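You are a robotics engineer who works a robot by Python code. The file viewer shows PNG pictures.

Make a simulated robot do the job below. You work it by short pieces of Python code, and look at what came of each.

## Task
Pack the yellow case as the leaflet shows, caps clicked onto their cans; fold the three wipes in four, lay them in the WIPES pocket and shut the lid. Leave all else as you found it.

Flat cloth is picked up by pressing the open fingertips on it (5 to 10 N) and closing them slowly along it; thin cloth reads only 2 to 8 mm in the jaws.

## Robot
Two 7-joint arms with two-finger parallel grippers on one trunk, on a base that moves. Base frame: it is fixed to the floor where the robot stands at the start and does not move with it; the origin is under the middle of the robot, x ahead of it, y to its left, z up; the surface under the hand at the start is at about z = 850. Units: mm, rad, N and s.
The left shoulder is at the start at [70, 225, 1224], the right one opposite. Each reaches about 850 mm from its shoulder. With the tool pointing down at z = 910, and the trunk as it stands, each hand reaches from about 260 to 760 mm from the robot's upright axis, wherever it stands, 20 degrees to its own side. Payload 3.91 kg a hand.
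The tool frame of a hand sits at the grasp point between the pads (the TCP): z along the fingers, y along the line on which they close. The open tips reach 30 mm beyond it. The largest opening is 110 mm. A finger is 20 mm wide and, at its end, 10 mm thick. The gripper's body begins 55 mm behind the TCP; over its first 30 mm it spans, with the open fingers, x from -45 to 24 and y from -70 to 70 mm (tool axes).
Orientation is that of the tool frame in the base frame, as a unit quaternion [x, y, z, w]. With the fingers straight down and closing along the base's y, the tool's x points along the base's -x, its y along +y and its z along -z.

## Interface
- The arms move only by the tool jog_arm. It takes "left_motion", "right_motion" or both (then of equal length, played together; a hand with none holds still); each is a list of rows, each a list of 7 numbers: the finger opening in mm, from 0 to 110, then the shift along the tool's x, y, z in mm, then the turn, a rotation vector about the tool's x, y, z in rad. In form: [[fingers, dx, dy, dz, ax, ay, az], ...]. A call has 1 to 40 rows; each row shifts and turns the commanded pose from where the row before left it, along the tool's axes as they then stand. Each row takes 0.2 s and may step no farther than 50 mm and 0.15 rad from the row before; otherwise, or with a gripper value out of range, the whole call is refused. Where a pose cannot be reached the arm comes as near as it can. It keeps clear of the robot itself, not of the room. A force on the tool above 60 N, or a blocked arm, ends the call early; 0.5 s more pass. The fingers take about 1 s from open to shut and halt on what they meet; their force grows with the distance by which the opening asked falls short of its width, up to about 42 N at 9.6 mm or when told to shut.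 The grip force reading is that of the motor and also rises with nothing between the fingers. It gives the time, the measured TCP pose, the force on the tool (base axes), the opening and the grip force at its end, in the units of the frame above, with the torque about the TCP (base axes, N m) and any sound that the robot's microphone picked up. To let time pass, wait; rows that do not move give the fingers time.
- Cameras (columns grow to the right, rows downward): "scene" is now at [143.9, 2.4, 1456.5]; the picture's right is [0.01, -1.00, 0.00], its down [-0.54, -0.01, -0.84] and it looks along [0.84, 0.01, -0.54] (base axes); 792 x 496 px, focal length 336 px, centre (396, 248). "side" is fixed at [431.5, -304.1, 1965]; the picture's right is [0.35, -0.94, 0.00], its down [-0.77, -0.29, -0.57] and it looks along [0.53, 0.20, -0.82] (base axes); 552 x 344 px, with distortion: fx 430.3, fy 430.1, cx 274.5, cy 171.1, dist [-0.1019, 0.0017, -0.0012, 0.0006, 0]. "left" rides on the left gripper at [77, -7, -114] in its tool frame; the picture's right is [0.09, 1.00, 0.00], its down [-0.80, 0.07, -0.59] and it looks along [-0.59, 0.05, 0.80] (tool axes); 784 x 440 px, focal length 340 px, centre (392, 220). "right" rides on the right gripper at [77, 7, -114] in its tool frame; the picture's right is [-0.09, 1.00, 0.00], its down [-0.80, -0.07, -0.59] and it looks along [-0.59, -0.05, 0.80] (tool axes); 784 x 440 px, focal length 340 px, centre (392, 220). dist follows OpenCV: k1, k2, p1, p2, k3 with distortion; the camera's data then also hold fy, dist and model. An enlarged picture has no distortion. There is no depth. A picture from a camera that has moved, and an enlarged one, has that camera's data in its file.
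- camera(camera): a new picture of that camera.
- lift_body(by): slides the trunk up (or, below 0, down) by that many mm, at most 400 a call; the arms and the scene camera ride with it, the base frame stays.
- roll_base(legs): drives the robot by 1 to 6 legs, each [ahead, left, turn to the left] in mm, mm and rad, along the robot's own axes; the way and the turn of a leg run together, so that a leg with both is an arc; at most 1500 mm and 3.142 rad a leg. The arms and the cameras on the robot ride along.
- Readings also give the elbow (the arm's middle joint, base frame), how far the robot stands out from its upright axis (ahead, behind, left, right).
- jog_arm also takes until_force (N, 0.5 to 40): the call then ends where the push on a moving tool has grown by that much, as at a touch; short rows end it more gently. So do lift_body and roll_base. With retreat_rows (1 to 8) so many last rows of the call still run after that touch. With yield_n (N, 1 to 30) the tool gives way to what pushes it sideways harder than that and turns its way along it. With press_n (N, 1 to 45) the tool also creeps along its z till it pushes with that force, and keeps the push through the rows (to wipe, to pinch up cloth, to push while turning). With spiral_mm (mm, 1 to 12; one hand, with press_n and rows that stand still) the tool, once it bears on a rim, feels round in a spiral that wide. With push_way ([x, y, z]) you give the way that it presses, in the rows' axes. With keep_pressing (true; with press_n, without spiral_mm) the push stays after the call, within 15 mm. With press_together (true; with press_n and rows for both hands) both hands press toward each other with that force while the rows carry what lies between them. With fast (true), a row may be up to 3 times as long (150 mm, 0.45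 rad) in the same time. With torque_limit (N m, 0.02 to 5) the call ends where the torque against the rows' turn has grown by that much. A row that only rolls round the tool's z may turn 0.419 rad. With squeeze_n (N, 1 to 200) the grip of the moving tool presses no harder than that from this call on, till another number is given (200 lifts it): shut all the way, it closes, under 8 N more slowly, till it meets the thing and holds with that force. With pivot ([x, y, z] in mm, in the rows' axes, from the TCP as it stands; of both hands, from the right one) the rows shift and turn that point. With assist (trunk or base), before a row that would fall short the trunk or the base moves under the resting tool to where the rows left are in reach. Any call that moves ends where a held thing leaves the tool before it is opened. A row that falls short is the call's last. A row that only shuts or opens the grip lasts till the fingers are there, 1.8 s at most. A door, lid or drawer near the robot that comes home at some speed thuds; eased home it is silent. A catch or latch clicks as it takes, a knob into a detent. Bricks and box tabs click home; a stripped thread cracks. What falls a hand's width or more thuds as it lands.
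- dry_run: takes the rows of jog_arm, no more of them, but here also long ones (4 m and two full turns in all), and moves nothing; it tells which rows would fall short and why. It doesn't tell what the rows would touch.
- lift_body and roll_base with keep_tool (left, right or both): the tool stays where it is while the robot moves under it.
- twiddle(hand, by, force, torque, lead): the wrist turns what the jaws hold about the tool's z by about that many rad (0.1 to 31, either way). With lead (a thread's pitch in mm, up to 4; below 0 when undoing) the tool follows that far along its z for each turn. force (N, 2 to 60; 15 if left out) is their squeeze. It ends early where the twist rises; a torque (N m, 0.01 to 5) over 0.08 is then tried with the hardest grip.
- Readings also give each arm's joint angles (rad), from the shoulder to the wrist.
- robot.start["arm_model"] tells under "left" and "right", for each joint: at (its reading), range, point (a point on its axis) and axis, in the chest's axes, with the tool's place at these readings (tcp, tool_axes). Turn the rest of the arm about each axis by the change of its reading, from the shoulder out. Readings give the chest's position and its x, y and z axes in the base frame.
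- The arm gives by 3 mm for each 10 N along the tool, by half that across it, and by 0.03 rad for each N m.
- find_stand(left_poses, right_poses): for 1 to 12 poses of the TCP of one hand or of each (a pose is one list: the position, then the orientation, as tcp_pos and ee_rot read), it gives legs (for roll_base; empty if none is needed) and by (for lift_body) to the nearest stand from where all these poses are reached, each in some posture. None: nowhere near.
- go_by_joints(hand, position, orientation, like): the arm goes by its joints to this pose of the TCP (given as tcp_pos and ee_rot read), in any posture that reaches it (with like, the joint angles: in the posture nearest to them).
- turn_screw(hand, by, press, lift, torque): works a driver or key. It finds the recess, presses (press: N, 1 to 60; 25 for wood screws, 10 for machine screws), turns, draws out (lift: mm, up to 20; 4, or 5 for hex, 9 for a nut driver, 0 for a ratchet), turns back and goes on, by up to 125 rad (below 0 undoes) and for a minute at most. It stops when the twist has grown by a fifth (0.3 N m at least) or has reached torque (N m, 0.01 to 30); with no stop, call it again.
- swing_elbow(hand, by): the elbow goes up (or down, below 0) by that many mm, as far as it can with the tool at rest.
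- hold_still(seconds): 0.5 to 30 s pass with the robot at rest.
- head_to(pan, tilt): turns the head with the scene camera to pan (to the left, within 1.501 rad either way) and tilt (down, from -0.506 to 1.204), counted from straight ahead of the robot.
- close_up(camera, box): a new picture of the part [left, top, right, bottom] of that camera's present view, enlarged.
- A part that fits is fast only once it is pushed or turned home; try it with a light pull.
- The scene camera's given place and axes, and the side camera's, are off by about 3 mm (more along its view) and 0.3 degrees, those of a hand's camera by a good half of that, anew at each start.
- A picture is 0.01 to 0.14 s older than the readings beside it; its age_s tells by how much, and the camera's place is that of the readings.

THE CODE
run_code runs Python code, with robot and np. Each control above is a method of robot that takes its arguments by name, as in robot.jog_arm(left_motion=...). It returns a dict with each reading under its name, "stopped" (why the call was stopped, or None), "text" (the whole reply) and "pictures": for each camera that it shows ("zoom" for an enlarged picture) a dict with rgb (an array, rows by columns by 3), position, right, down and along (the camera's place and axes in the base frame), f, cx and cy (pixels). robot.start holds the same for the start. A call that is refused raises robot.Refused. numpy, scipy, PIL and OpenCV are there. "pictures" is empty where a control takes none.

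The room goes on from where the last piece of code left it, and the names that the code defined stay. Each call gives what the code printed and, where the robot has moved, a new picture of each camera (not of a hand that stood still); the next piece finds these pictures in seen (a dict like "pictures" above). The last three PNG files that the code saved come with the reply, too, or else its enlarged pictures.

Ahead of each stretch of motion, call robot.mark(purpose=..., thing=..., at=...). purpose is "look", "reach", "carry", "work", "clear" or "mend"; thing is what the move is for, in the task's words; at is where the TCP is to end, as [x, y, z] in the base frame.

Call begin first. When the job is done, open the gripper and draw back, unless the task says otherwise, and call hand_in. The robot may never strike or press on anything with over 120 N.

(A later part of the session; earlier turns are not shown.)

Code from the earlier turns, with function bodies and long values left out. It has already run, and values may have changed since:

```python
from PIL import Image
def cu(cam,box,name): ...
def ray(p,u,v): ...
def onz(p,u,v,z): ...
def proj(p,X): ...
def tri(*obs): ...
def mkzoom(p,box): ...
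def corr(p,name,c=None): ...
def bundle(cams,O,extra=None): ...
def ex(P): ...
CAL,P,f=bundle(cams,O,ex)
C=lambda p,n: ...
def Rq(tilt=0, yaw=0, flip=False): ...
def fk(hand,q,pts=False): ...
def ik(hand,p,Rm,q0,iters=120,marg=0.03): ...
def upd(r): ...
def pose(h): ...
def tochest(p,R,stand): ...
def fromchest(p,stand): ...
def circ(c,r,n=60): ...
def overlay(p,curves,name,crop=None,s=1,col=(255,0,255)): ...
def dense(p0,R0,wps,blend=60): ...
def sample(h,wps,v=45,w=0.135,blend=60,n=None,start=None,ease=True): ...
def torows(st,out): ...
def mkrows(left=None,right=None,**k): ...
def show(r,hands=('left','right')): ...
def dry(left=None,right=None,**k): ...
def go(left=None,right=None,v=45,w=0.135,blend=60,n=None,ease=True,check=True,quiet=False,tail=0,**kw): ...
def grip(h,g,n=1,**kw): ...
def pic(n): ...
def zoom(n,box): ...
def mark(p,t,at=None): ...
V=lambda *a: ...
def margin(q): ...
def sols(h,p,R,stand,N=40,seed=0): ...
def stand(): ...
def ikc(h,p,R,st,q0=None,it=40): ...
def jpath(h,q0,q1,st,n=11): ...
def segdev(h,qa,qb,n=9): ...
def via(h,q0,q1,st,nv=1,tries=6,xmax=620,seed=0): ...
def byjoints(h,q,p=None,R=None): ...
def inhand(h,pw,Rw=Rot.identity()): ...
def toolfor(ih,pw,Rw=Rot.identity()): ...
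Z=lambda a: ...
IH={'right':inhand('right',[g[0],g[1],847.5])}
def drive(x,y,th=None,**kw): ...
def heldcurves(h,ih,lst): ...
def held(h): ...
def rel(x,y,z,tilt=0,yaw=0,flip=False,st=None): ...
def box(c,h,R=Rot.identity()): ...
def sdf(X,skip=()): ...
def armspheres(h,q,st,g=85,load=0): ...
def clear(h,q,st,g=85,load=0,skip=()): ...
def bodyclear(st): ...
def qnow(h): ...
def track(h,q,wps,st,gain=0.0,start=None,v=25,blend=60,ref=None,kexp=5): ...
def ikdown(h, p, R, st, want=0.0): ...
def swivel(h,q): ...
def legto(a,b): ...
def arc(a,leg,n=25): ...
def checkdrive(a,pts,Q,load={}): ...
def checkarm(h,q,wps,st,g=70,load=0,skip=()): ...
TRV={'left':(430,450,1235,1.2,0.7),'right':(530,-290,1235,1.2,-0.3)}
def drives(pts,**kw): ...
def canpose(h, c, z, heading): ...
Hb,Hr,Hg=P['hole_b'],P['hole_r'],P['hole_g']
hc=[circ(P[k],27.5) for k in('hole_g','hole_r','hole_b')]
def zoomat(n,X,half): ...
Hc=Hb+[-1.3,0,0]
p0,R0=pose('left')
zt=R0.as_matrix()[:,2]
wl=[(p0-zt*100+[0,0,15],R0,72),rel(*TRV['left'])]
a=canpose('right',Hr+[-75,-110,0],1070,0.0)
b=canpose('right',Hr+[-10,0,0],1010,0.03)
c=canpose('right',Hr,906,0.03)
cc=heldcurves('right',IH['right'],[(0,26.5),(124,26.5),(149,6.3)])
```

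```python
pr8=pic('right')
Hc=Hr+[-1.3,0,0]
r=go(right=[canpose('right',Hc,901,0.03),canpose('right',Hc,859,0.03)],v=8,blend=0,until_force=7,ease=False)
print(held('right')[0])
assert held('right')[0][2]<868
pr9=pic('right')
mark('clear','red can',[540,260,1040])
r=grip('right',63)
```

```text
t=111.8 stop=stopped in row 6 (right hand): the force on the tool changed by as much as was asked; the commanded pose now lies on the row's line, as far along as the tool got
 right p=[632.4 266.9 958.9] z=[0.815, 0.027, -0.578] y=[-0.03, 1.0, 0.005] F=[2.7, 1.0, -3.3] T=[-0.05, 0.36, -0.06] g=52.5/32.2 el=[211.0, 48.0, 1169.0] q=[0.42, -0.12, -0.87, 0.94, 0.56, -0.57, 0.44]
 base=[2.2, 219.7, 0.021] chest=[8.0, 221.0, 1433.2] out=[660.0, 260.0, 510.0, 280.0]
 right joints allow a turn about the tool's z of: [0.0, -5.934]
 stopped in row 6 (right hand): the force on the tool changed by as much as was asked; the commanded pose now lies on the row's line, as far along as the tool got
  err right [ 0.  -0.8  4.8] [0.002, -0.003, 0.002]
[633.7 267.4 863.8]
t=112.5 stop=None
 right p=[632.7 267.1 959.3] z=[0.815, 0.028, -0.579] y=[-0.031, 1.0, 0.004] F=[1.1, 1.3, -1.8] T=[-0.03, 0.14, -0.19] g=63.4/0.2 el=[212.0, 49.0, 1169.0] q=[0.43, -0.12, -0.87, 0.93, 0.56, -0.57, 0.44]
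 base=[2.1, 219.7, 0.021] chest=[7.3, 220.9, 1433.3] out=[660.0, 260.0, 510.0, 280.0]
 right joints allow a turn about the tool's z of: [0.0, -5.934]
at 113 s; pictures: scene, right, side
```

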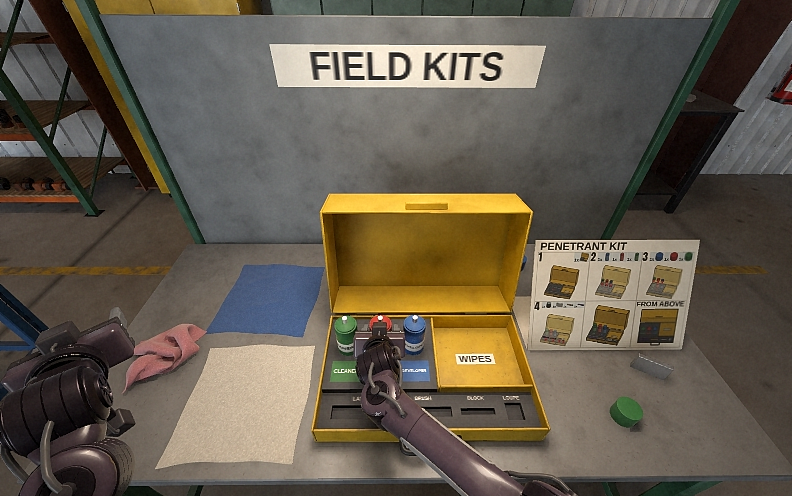

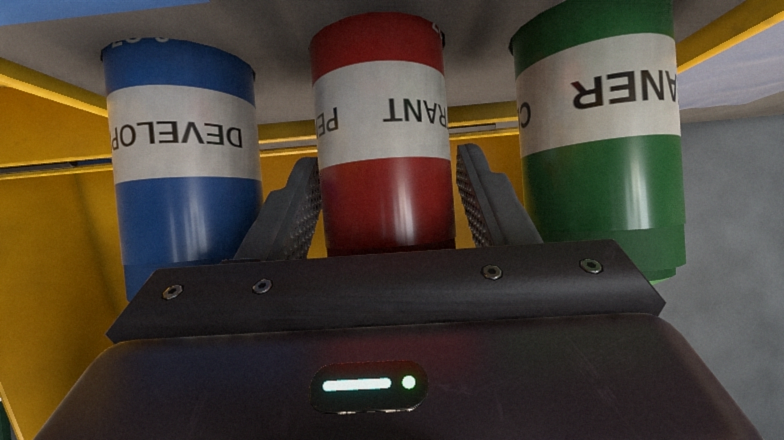

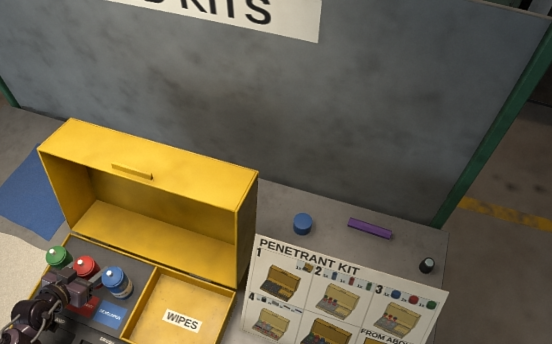

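```python
gc=V(495,-300,848)
def capgrasp(c,tilt,hd,h=34.5,back=6):
    return V(c[0]-back*np.cos(hd),c[1]-back*np.sin(hd),848+h),Rq(tilt,hd)
G,RG=capgrasp(gc,0.5,-0.4);zt=RG.as_matrix()[:,2]
p0,R0=pose('right')
wp=[(p0-R0.as_matrix()[:,2]*95+[0,0,10],R0,63),(V(480,-120,1060),Rq(0.65,-0.25),78),(G-zt*85,RG,78)]
q=checkarm('right',qnow('right'),wp,stand(),70);q=checkarm('right',q,[(G,RG)],stand(),70,skip=('table',))
for hd in(0.1,0.3,0.5):
    checkarm('right',q,[(G+[0,0,120],RG),(V(560,150,1100),Rq(.5,0)),(V(627,349,1080),Rq(.5,hd)),(V(627,349,1022),Rq(.5,hd))],stand(),55)
mark('reach','green cap',G)
r=go(right=wp,blend=70)
z=zoomat('right',gc+[0,0,25],80)
overlay(z,[circ(gc,26.5),circ(gc+[0,0,39],26.5)],'a.png',None,1.3)
```

```text
right worst 0.0 clear (41, 'case', 11) end (80, 'table', 23) [-0.09, 0.14, 0.7, 1.58, -0.56, -1.04, 0.33] margin 0.33
  right worst 0.0 clear (119, 'case', 17) end (119, 'case', 17) [0.03, 0.26, 0.55, 1.19, -0.37, -0.81, 0.24] margin 0.58
  right worst 0.0 clear (30, 'table', 23) end (85, 'case', 23) [0.73, -0.24, -0.83, 0.84, -0.1, -1.14, 0.87] margin 0.16
  right worst 0.0 clear (30, 'table', 23) end (85, 'case', 23) [0.7, -0.21, -0.75, 0.89, -0.2, -1.09, 0.71] margin 0.19
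  right worst 0.0 clear (30, 'table', 23) end (83, 'lid', 20) [0.68, -0.2, -0.65, 0.9, -0.31, -1.04, 0.53] margin 0.2
t=116.5 stop=None
 right p=[ 451.3 -282.6  956.8] z=[0.441, -0.186, -0.878] y=[0.388, 0.921, -0.0] F=[1.4, 0.4, 0.5] T=[0.01, 0.39, 0.05] g=78.5/0.0 el=[71.0, -55.0, 1137.0] q=[-0.08, 0.12, 0.71, 1.59, -0.55, -1.04, 0.3]
 base=[2.1, 219.7, 0.021] chest=[6.0, 218.6, 1433.7] out=[480.0, 260.0, 510.0, 570.0]
 right joints allow a turn about the tool's z of: [1.571, -4.887]
  err right [-0.6 -0.8 -0.3] [0.0, 0.001, 0.001]
at 117 s; pictures: scene, right, side, a.png
```

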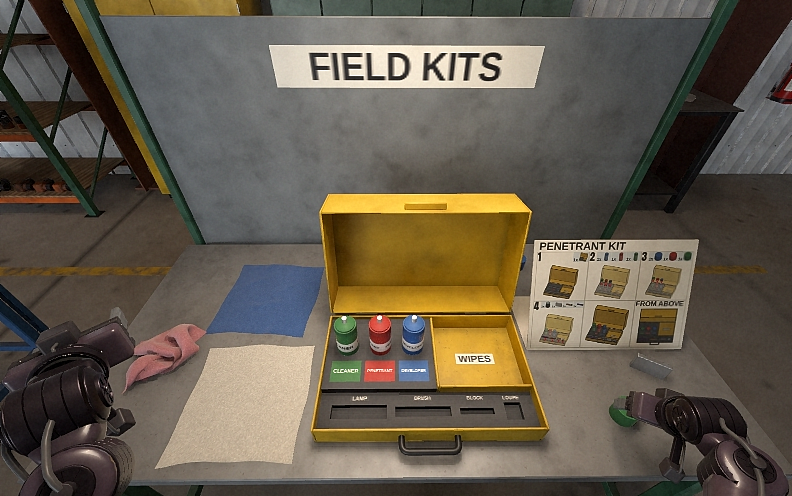

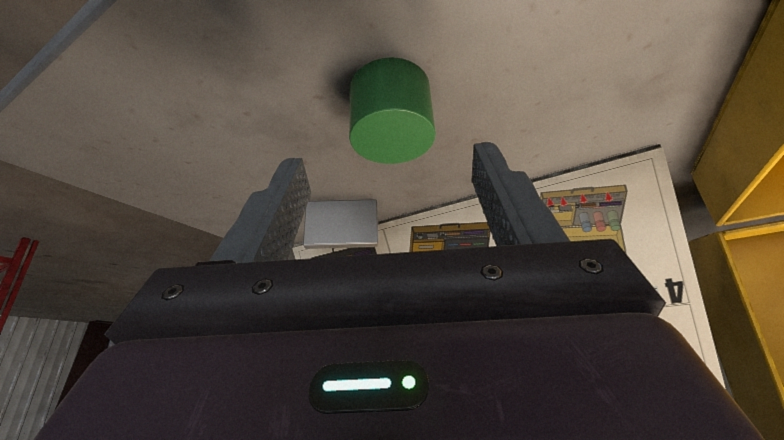

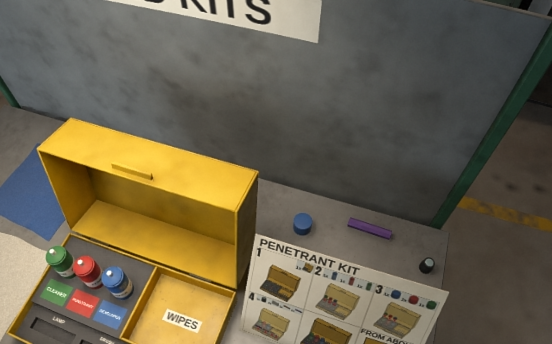

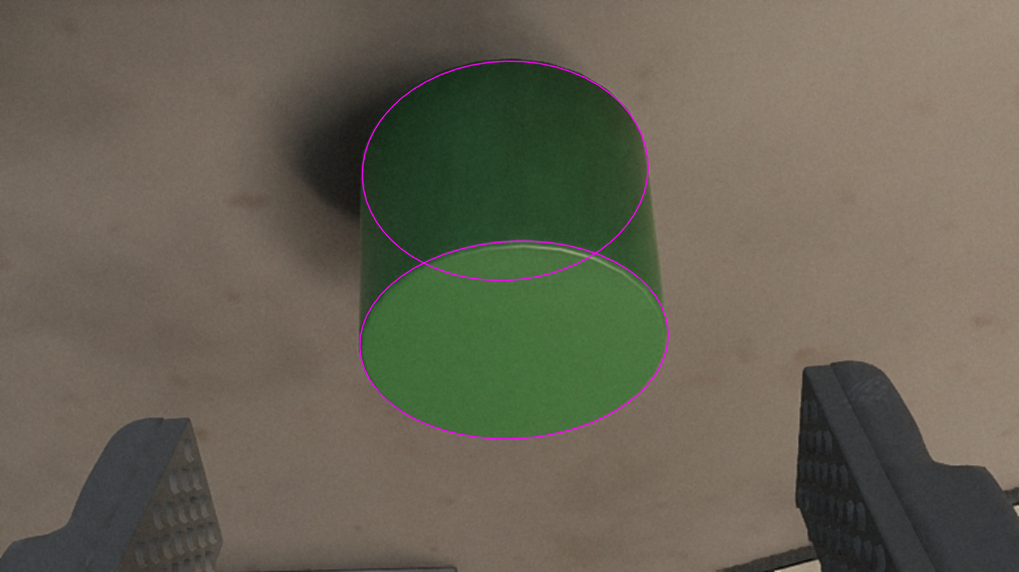

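```python
zsn=zoomat('side',V(635,268,990),34);zcn=zoomat('scene',V(635,268,990),36)
def blob(p,X,thr=185,rad=22):
    u,v=proj(p,X);im=p['rgb'].astype(float).min(2);yy,xx=np.mgrid[:im.shape[0],:im.shape[1]]
    m=((xx-u)**2+(yy-v)**2<rad**2);t=np.percentile(im[m],97)*0.9;m&=im>t
    return xx[m].mean()+.5,yy[m].mean()+.5
NZ={}
for k,H_,uv in(('g',Hg,(602,217)),('r',Hr,None),('b',Hb,(199,246))):
    X0=V(H_[0],H_[1],1013);o=[(zsn,*blob(zsn,X0)),(zcn,*blob(zcn,X0))]
    if uv:o.append((pr8,*uv))
    NZ[k],e=tri(*o);print(k,NZ[k],e,[onz(*x,1013.5) for x in o[:2]])
cur=[circ([H_[0],H_[1],z_],r_) for H_ in(Hg,Hr,Hb) for z_,r_ in((988,26.5),(1013.5,6.5))]
overlay(zsn,cur,'a.png',None,1.6);overlay(pr8,cur,'b.png',[80,80,720,280],2)
r=go(right=[(G,RG,76)],v=30)
r=grip('right',0,squeeze_n=35)
IH['right']=inhand('right',gc);print(IH['right'][0])
```

```text
g [ 633.1  351.2 1012.1] [1.0, 0.5, 0.8] [array([ 632.8,  351.5, 1013.5]), array([ 631.5,  350.7, 1013.5])]
r [ 635.5  267.7 1013.3] [0.5, 0.5] [array([ 635.8,  268. , 1013.5]), array([ 634.9,  267.4, 1013.5])]
b [ 638.2  185.6 1013.2] [0.6, 0.1, 0.6] [array([ 638.4,  186.1, 1013.5]), array([ 638. ,  185.6, 1013.5])]
t=118.6 stop=None
 right p=[ 490.9 -295.8  881.9] z=[0.44, -0.188, -0.878] y=[0.389, 0.921, -0.002] F=[1.4, 1.2, 0.5] T=[-0.1, 0.34, -0.13] g=75.5/0.1 el=[108.0, -87.0, 1146.0] q=[0.04, 0.24, 0.56, 1.2, -0.35, -0.82, 0.22]
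 base=[2.1, 219.7, 0.021] chest=[6.5, 218.2, 1433.7] out=[520.0, 260.0, 510.0, 580.0]
 right joints allow a turn about the tool's z of: [5.585, -4.887]
  err right [ 1.4  1.9 -0.6] [-0.002, 0.001, 0.001]
t=120.3 stop=None
 right p=[ 490.2 -296.2  882.2] z=[0.443, -0.184, -0.877] y=[0.388, 0.922, 0.002] F=[1.8, 0.3, 0.1] T=[0.07, 0.31, -0.08] g=46.0/30.1 el=[108.0, -86.0, 1146.0] q=[0.04, 0.24, 0.56, 1.2, -0.36, -0.82, 0.22]
 base=[2.1, 219.7, 0.021] chest=[6.3, 218.4, 1433.7] out=[510.0, 260.0, 510.0, 580.0]
 right joints allow a turn about the tool's z of: [5.585, -4.887]
[11.2 -1.7 32.8]
at 120 s; pictures: scene, right, side, a.png, b.png
```

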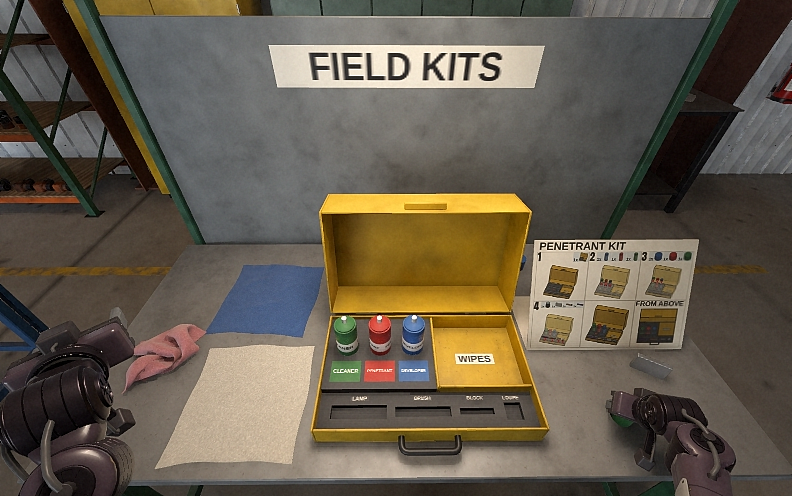

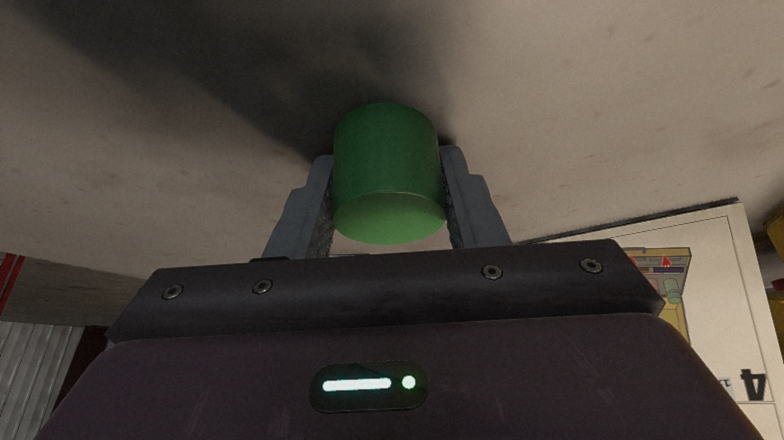

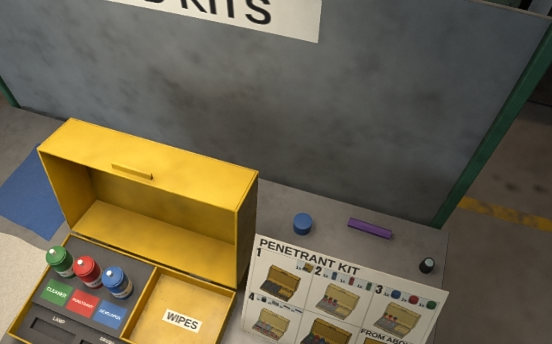

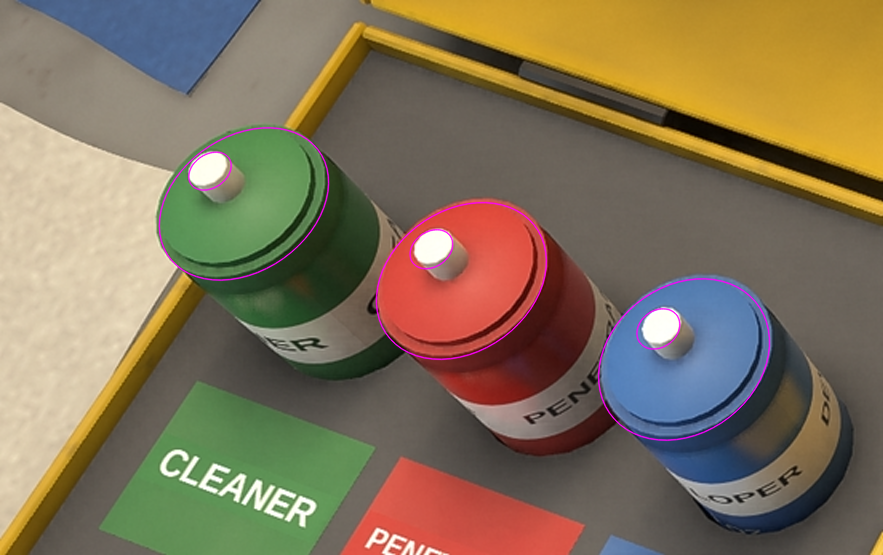

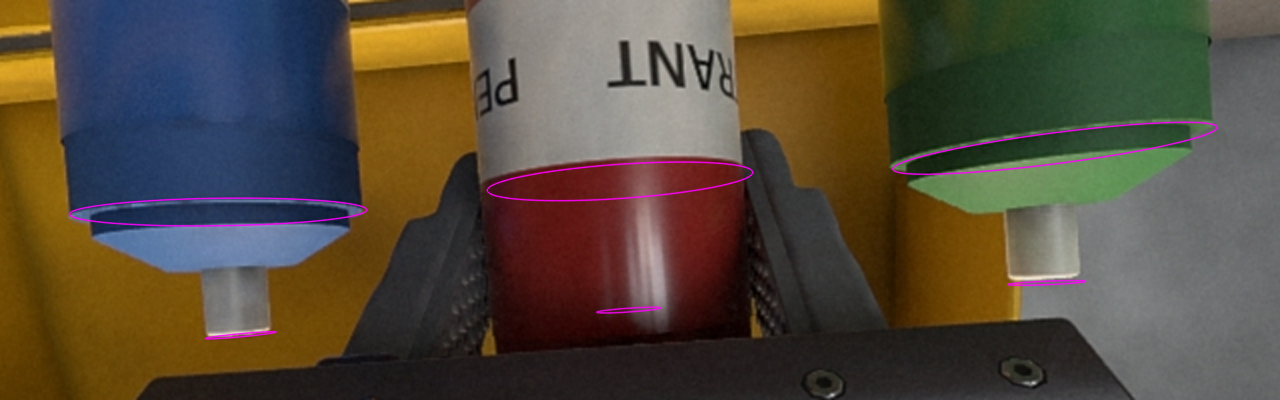

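```python
z=zoom('right',[270,85,510,265]);Image.fromarray(z['rgb']).save('b.png')
overlay(z,heldcurves('right',IH['right'],[(0,26.5),(39,26.5)]),'a.png',None,1.3)
print(r['text'])
```

```text
t: 120.3
left_tcp_pos: [421.9, 679.3, 1236.5]
left_ee_rot: [-0.291, 0.772, 0.195, 0.53]
left_ft_force: [1.3, -1.4, -2.4]
left_mean force: [1.31, -1.45, -2.43]
left_ft_torque: [0.61, 0.03, 0.27]
left_grip_width: 72.3
left_gripper_force: 0.0
left_joint angles: [-0.459, 0.469, 0.154, 2.391, 0.787, -0.97, 0.115]
left_elbow: [-35.0, 581.0, 1187.0]
right_tcp_pos: [490.2, -296.2, 882.2]
right_ee_rot: [0.192, 0.95, -0.048, 0.243]
right_ft_force: [1.8, 0.3, 0.1]
right_mean force: [1.76, 0.56, -0.22]
right_ft_torque: [0.07, 0.31, -0.08]
right_grip_width: 46.0
right_gripper_force: 30.1
right_joint angles: [0.037, 0.243, 0.56, 1.201, -0.356, -0.819, 0.216]
right_elbow: [108.0, -86.0, 1146.0]
right joints allow a turn about the tool's z of: [5.585, -4.887]
trunk travel left (down, up): [-928.0, 12.0]
robot x, y, heading: [2.1, 219.7, 0.021]
stands out: [510.0, 260.0, 510.0, 580.0]
chest position: [6.3, 218.4, 1433.7]
chest axes: [[0.9997, 0.0229, -0.0021], [-0.0229, 0.9997, 0.0001], [0.0021, -0.0001, 1.0]]
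head pan, tilt: [0.0, 0.702]
at 120 s; pictures: b.png, a.png
```

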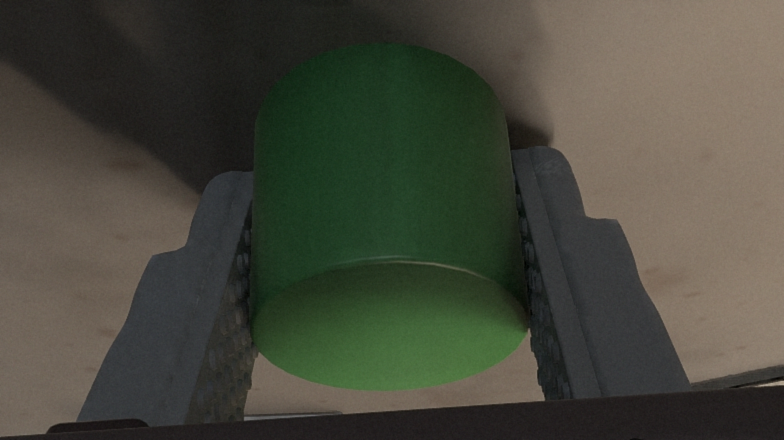

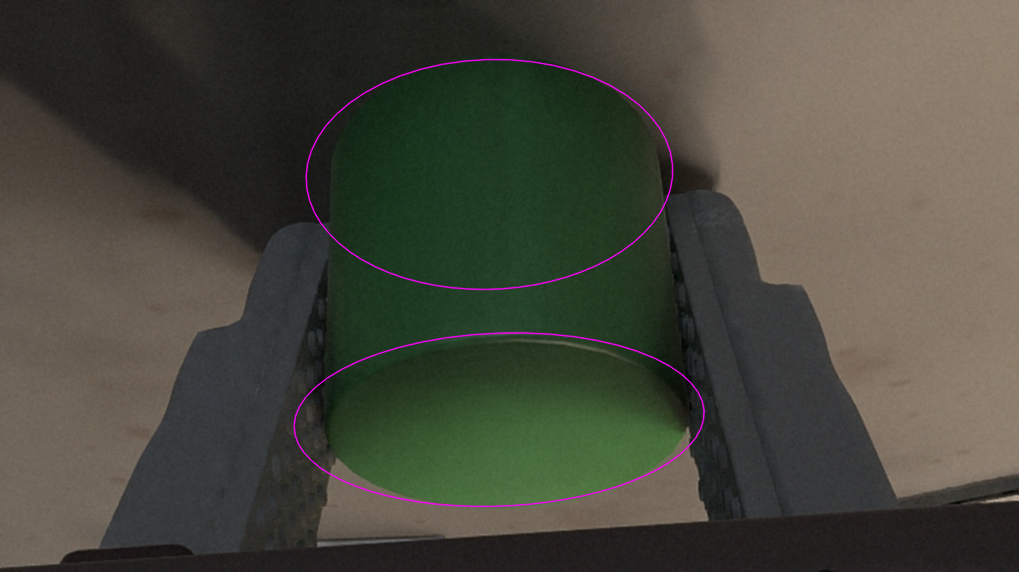

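```python
mark('mend','green cap',pose('right')[0])
r=grip('right',0,n=3,squeeze_n=8)
z=zoom('right',[270,85,510,265])
overlay(z,heldcurves('right',IH['right'],[(0,26.5),(39,26.5)]),'a.png',None,1.3)
```

```text
t=121.4 stop=None
 right p=[ 490.  -296.1  882.2] z=[0.441, -0.184, -0.878] y=[0.388, 0.922, 0.002] F=[1.2, -0.1, -0.9] T=[0.1, 0.18, 0.01] g=48.5/10.8 el=[108.0, -87.0, 1146.0] q=[0.04, 0.24, 0.56, 1.2, -0.36, -0.82, 0.22]
 base=[2.1, 219.7, 0.021] chest=[6.2, 218.4, 1433.7] out=[510.0, 260.0, 510.0, 580.0]
 right joints allow a turn about the tool's z of: [5.585, -4.887]
at 121 s; pictures: scene, side, a.png
```

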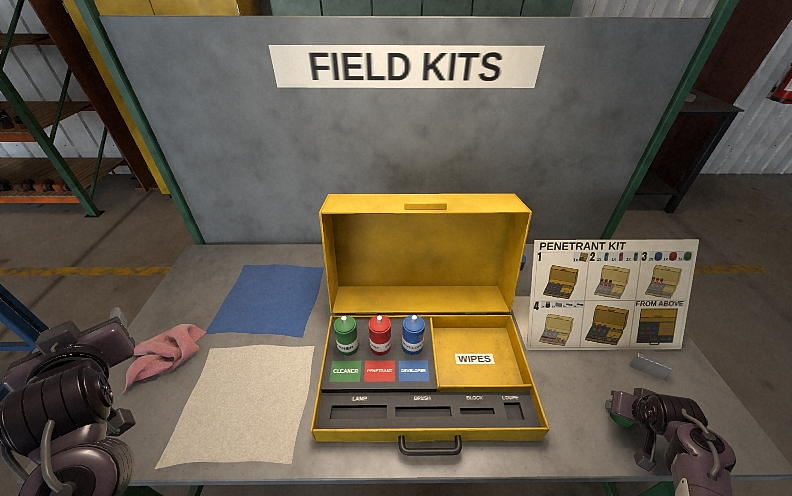

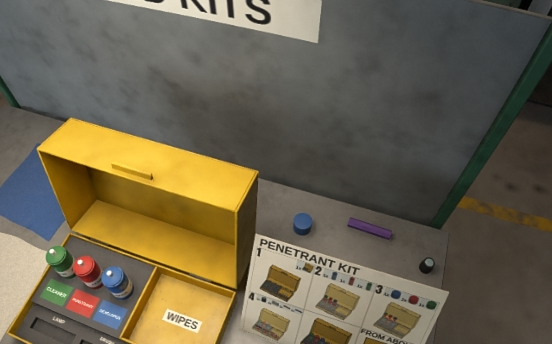

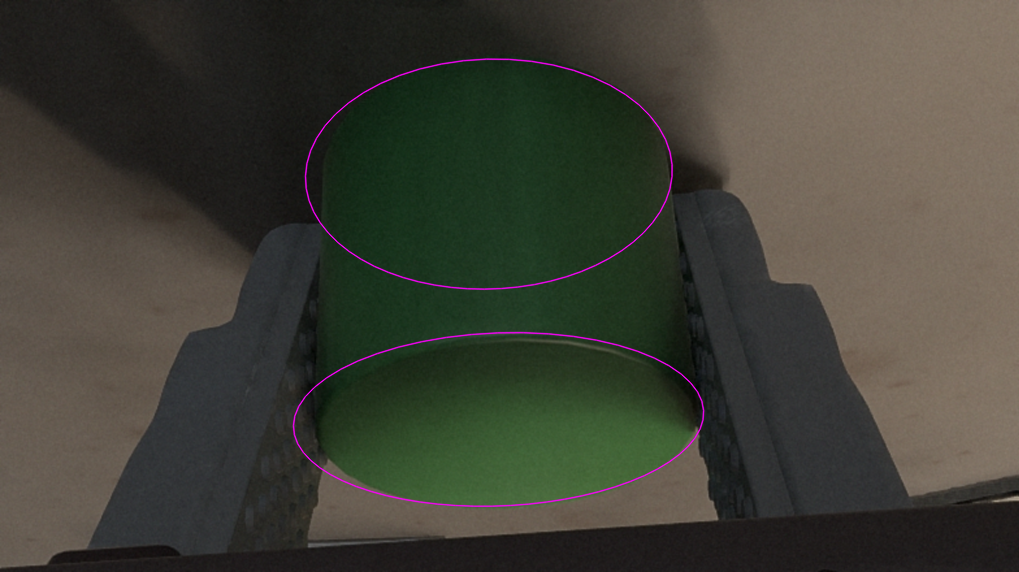

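```python
r=grip('right',62)
z=zoom('right',[270,85,510,265])
pt,Rt=pose('right');gc2=gc+Rt.apply([0,1.7,0])
overlay(z,[circ(gc2,26.5),circ(gc2+[0,0,39],26.5)],'a.png',None,1.3)
```

```text
t=122.0 stop=None
 right p=[ 489.8 -296.5  882.2] z=[0.441, -0.184, -0.878] y=[0.388, 0.922, 0.002] F=[1.3, -0.2, -0.8] T=[0.03, 0.31, -0.08] g=61.6/0.0 el=[108.0, -87.0, 1146.0] q=[0.04, 0.24, 0.56, 1.2, -0.36, -0.82, 0.22]
 base=[2.1, 219.7, 0.021] chest=[6.4, 218.2, 1433.7] out=[510.0, 260.0, 510.0, 580.0]
 right joints allow a turn about the tool's z of: [5.585, -4.887]
at 122 s; pictures: scene, right, side, a.png
```

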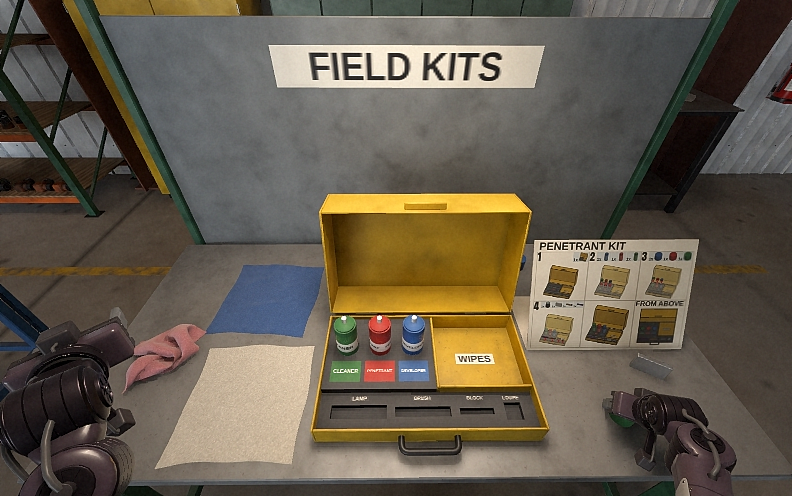

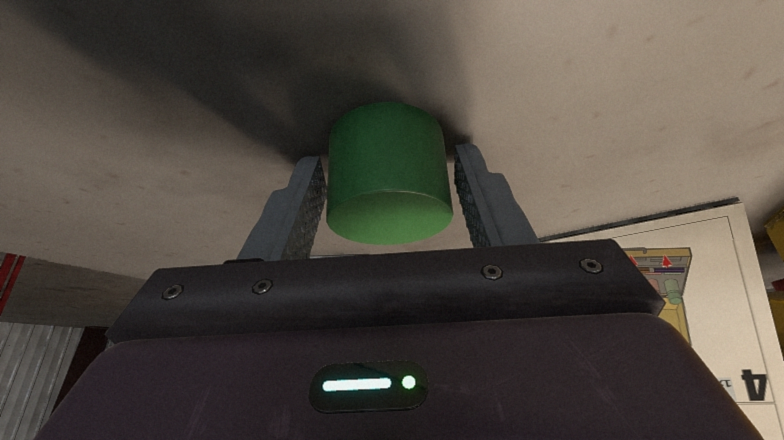

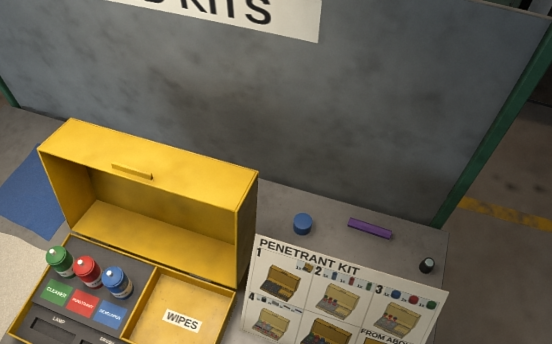

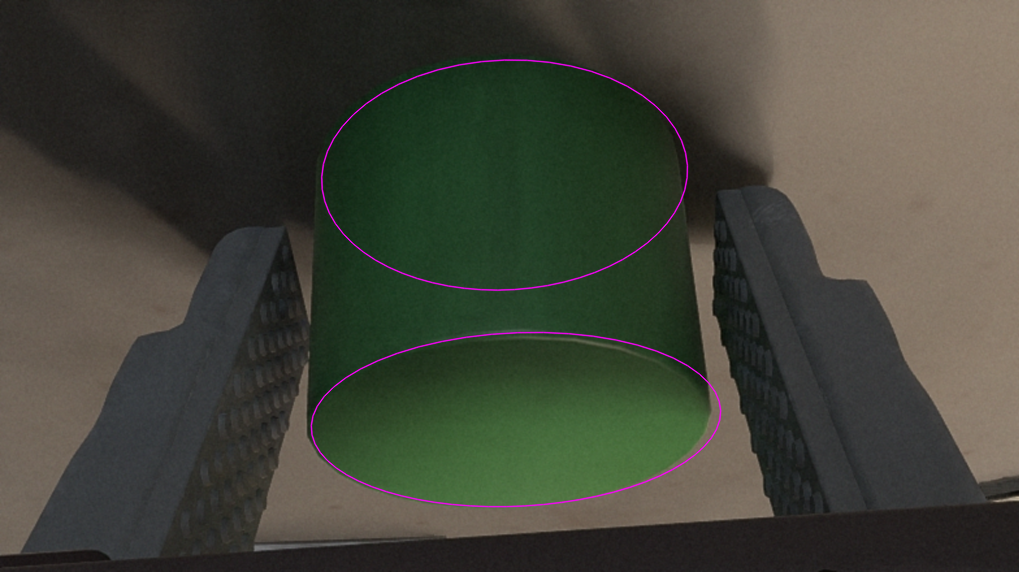

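```python
r=grip('right',0,squeeze_n=10)
v_,R_=inhand('right',gc);v_[1]=0;IH['right']=(v_,R_)
Cg=V(632.6,350.8,988)
mark('carry','green cap',canpose('right',Cg,988,0.3)[0])
p0,R0=pose('right')
wp=[(p0+[0,0,130],R0,0),canpose('right',V(545,150,0),1060,0),canpose('right',Cg,1060,0.3),canpose('right',Cg,1018,0.3)]
checkarm('right',qnow('right'),wp+[canpose('right',Cg,988,0.3)],stand(),55);print(dry(right=wp+[canpose('right',Cg,985,0.3)]))
r=go(right=wp,blend=[80,100,25],tail=1)
print(held('right')[0],held('right')[1].as_rotvec().round(3).tolist())
cc=heldcurves('right',IH['right'],[(0,26.5),(39,26.5)])+[circ(Cg,26.5),circ(Cg-[0,0,40],26.5)]
overlay(zoomat('side',Cg+[0,0,30],26),cc,'a.png',None,1.6)
overlay(zoom('right',[230,10,550,265]),cc,'b.png',None,1.3)
```

```text
t=123.6 stop=None
 right p=[ 490.6 -295.8  882.5] z=[0.443, -0.184, -0.877] y=[0.388, 0.922, 0.002] F=[-0.4, 2.1, -0.8] T=[-0.26, 0.07, -0.13] g=49.8/7.1 el=[108.0, -86.0, 1146.0] q=[0.04, 0.24, 0.56, 1.2, -0.36, -0.82, 0.22]
 base=[2.1, 219.7, 0.021] chest=[6.4, 218.2, 1433.7] out=[510.0, 260.0, 510.0, 570.0]
 right joints allow a turn about the tool's z of: [5.585, -4.887]
  right worst 0.0 clear (32, 'table', 20) end (85, 'case', 20) [0.7, -0.21, -0.75, 0.89, -0.2, -1.09, 0.71] margin 0.19
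every row is in reach
t=128.4 stop=None
 right p=[ 628.6  350.1 1050.6] z=[0.456, 0.139, -0.879] y=[-0.288, 0.957, 0.002] F=[2.2, 0.8, 0.5] T=[-0.17, 0.4, 0.16] g=51.5/14.4 el=[276.0, 76.0, 1222.0] q=[0.7, -0.21, -0.72, 0.96, -0.21, -1.17, 0.7]
 base=[2.1, 219.7, 0.021] chest=[7.8, 221.4, 1433.7] out=[660.0, 260.0, 510.0, 290.0]
 right joints allow a turn about the tool's z of: [0.0, -5.76]
  err right [ 1.4  1.  -1.9] [-0.001, 0.004, -0.004]
[ 633.9  351.8 1016.1] [0.001, 0.004, 0.691]
at 128 s; pictures: scene, right, side, a.png, b.png
```

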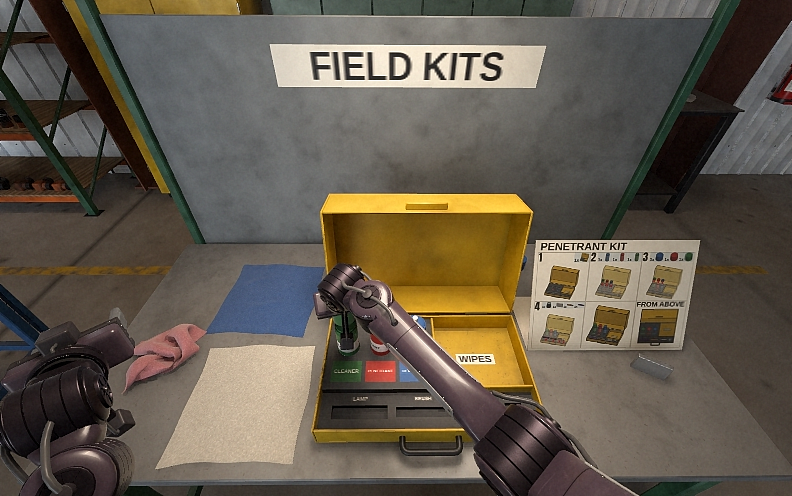

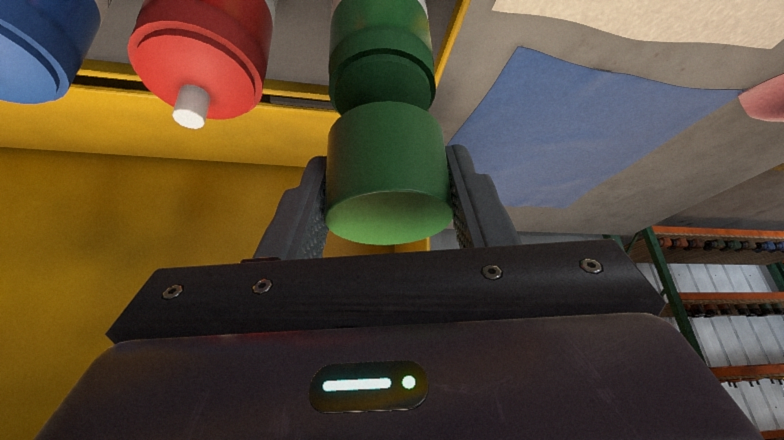

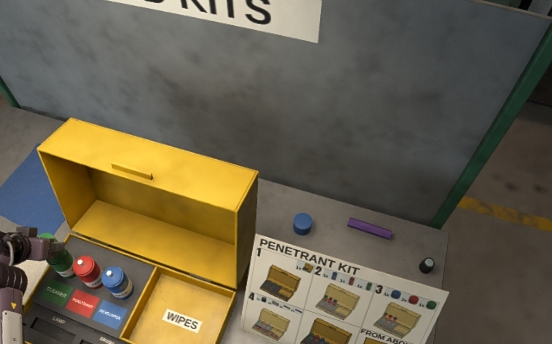

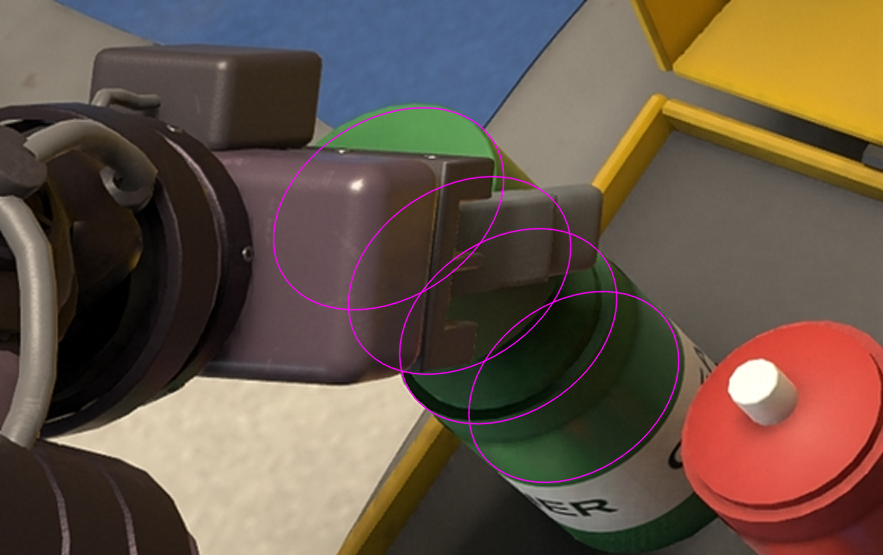

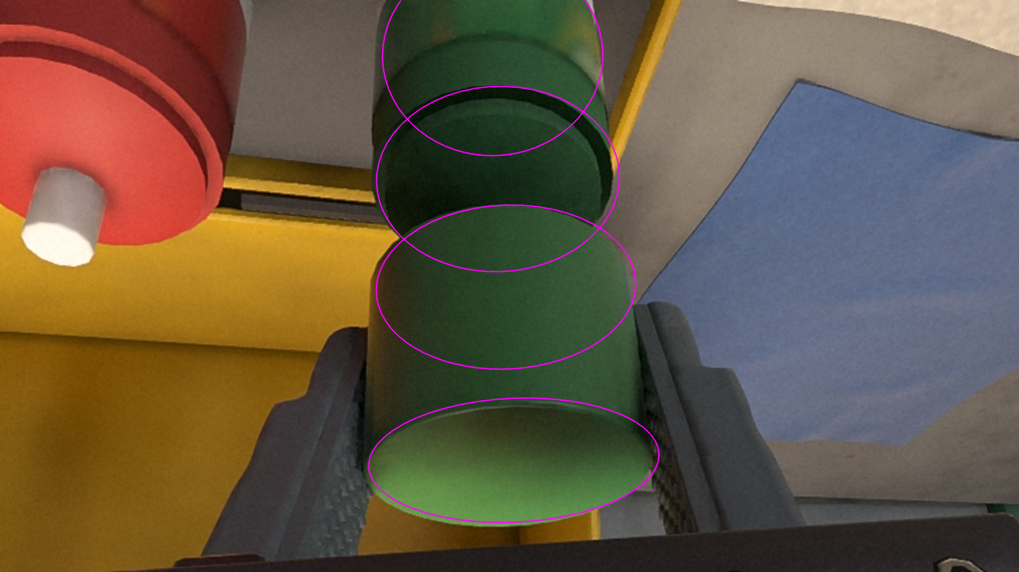

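```python
mark('work','green cap',canpose('right',Cg,988,0.3)[0])
r=go(right=[canpose('right',Cg,1005,0.3),canpose('right',Cg,980,0.3)],v=6,blend=0,until_force=12,ease=False)
print(held('right')[0])
cc=heldcurves('right',IH['right'],[(0,26.5),(39,26.5)])+[circ(Cg,26.5)]
overlay(zoom('right',[230,40,550,265]),cc,'b.png',None,1.3)
```

```text
t=130.8 stop=stopped in row 7 (right hand): the force on the tool changed by as much as was asked; the commanded pose now lies on the row's line, as far along as the tool got
 right p=[ 628.3  349.8 1022.7] z=[0.467, 0.141, -0.873] y=[-0.289, 0.957, 0.001] F=[0.6, 0.0, 2.1] T=[0.06, 0.3, 0.1] g=52.0/10.3 el=[274.0, 76.0, 1220.0] q=[0.7, -0.21, -0.76, 0.89, -0.17, -1.08, 0.7]
 base=[2.1, 219.7, 0.021] chest=[7.4, 221.2, 1433.6] out=[660.0, 260.0, 510.0, 290.0]
 right joints allow a turn about the tool's z of: [0.0, -5.236]
 stopped in row 7 (right hand): the force on the tool changed by as much as was asked; the commanded pose now lies on the row's line, as far along as the tool got
  err right [1.1 0.7 8.2] [0.001, -0.009, -0.003]
[634.  351.5 988.3]
at 131 s; pictures: scene, right, side, b.png
```

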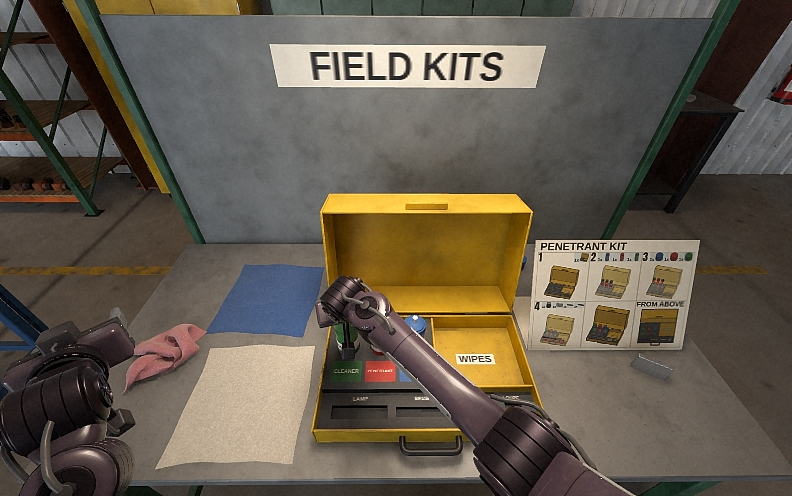

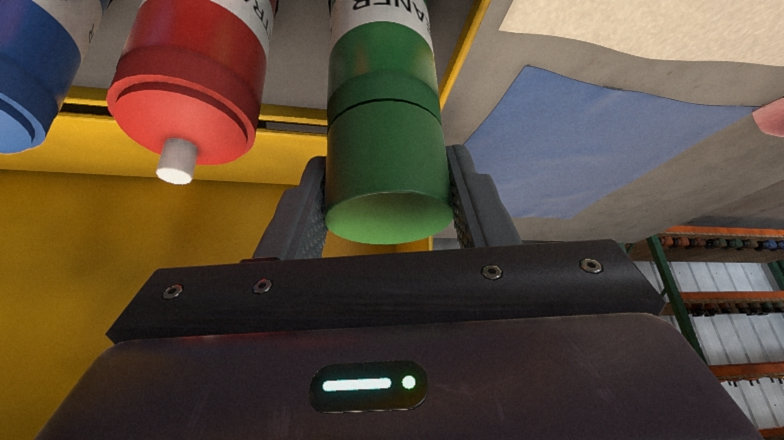

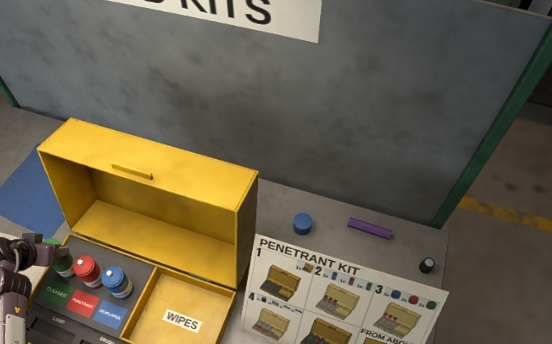

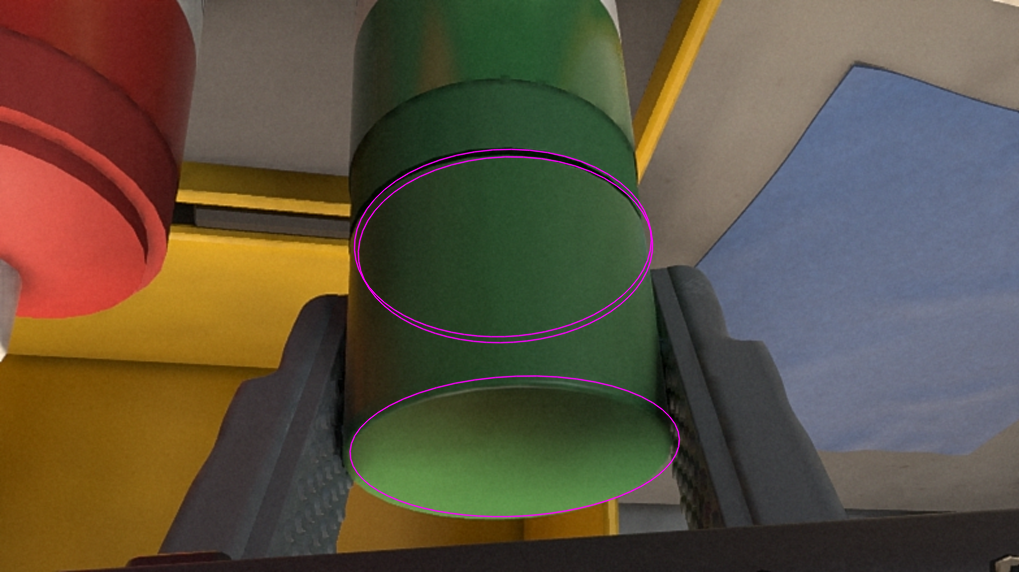

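```python
p0,R0=pose('right')
r=go(right=[(p0-[0,0,11],R0)],v=2.2,until_force=35,ease=False,tail=1)
print(held('right')[0])
cc=heldcurves('right',IH['right'],[(0,26.5),(39,26.5)])+[circ(Cg,26.5)]
overlay(zoom('right',[230,40,550,265]),cc,'b.png',None,1.3)
```

```text
t=132.2 stop=None
 right p=[ 627.9  350.  1020.6] z=[0.47, 0.149, -0.87] y=[-0.296, 0.955, 0.004] F=[1.6, -1.7, 14.6] T=[-0.01, 0.19, 0.16] g=52.3/12.4 el=[275.0, 77.0, 1222.0] q=[0.7, -0.22, -0.76, 0.87, -0.17, -1.06, 0.69]
 base=[2.1, 219.7, 0.021] chest=[4.6, 220.0, 1433.9] out=[660.0, 260.0, 510.0, 290.0]
 right joints allow a turn about the tool's z of: [0.0, -5.061]
  err right [-0.4  0.2  8.9] [0.005, -0.006, 0.007]
[633.8 352.  986.2]
at 132 s; pictures: scene, side, b.png
```

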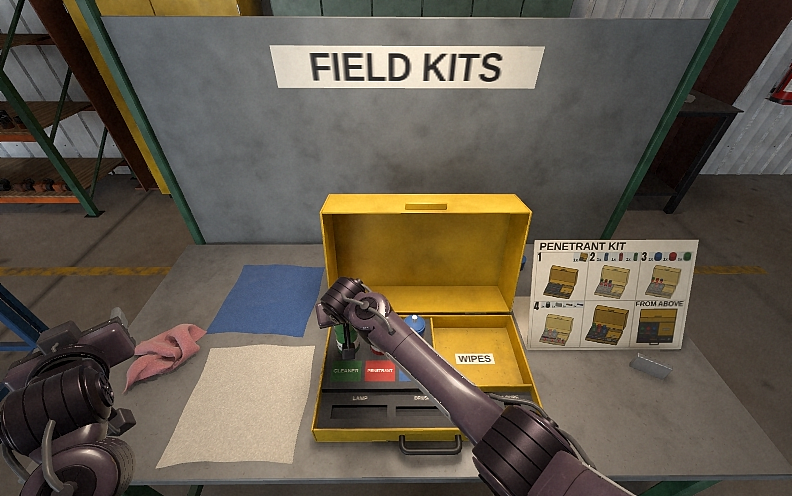

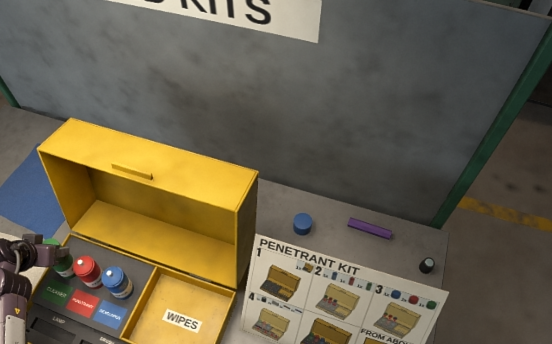

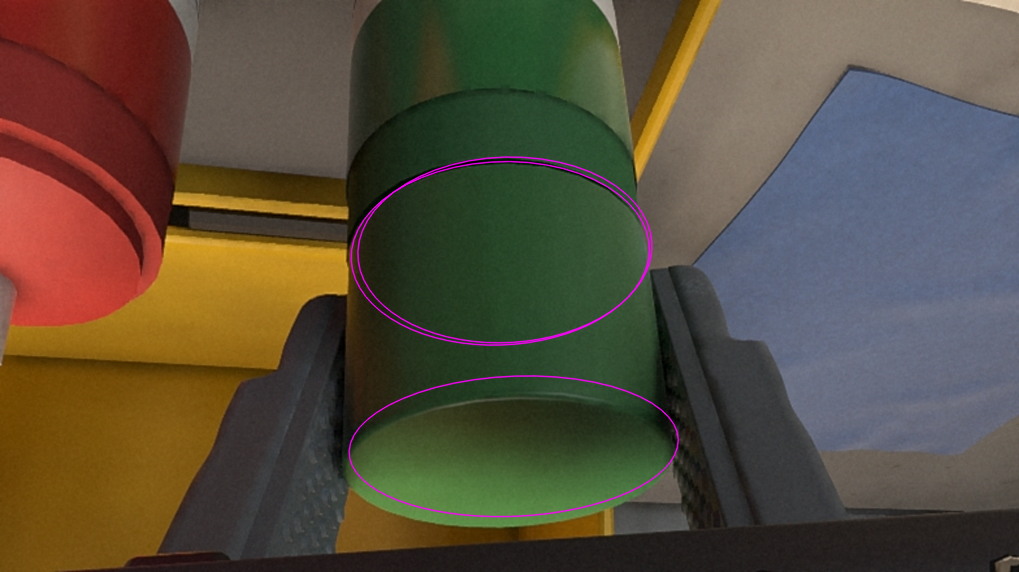

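```python
p0,R0=pose('right');Rp=Rq(0.5,0.3)
def tiptcp(c,ztop,R):
    # TCP that puts the lowest fingertip edge on the point
    x=R.as_matrix()[:,0];e=R.apply([8.5*(1 if x[2]<0 else -1) if abs(x[2])>0.05 else 0,0,30]);return V(c[0],c[1],ztop)-e
r=go(right=[(p0+[0,0,3],R0,63)],n=2,quiet=True)
T=tiptcp(Cg,1027,Rp);print(T)
r=go(right=[(T+[0,0,9],Rp,63)],quiet=True)
r=grip('right',22)
r=go(right=[(T-[0,0,24],Rp,22)],v=5,until_force=32,ease=False)
overlay(zoom('right',[230,0,550,225]),[circ(Cg,26.5),circ(Cg+[0,0,39],26.5)],'b.png',None,1.3)
```

```text
[ 626.   348.8 1057.4]
t=138.2 stop=None
 right p=[ 626.6  348.6 1066.9] z=[0.457, 0.14, -0.878] y=[-0.29, 0.957, 0.002] F=[2.9, 1.0, -1.6] T=[-0.07, 0.29, 0.11] g=24.2/0.1 el=[274.0, 74.0, 1220.0] q=[0.69, -0.21, -0.7, 1.02, -0.22, -1.22, 0.68]
 base=[2.1, 219.7, 0.021] chest=[7.7, 221.2, 1433.7] out=[650.0, 260.0, 510.0, 290.0]
 right joints allow a turn about the tool's z of: [0.175, -5.76]
t=140.1 stop=stopped in row 7 (right hand): the force on the tool changed by as much as was asked; the commanded pose now lies on the row's line, as far along as the tool got
 right p=[ 628.6  351.4 1059.7] z=[0.469, 0.145, -0.871] y=[-0.3, 0.954, -0.003] F=[1.2, -0.6, 2.6] T=[0.04, 0.13, 0.06] g=21.2/0.2 el=[274.0, 74.0, 1219.0] q=[0.69, -0.21, -0.72, 1.0, -0.2, -1.18, 0.68]
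 base=[2.3, 219.8, 0.021] chest=[8.3, 221.7, 1433.4] out=[660.0, 260.0, 510.0, 290.0]
 right joints allow a turn about the tool's z of: [0.0, -5.76]
 heard: snap
 stopped in row 7 (right hand): the force on the tool changed by as much as was asked; the commanded pose now lies on the row's line, as far along as the tool got
  err right [ 2.6  2.6 26.3] [0.001, -0.013, 0.004]
at 141 s; pictures: scene, right, side, b.png
```

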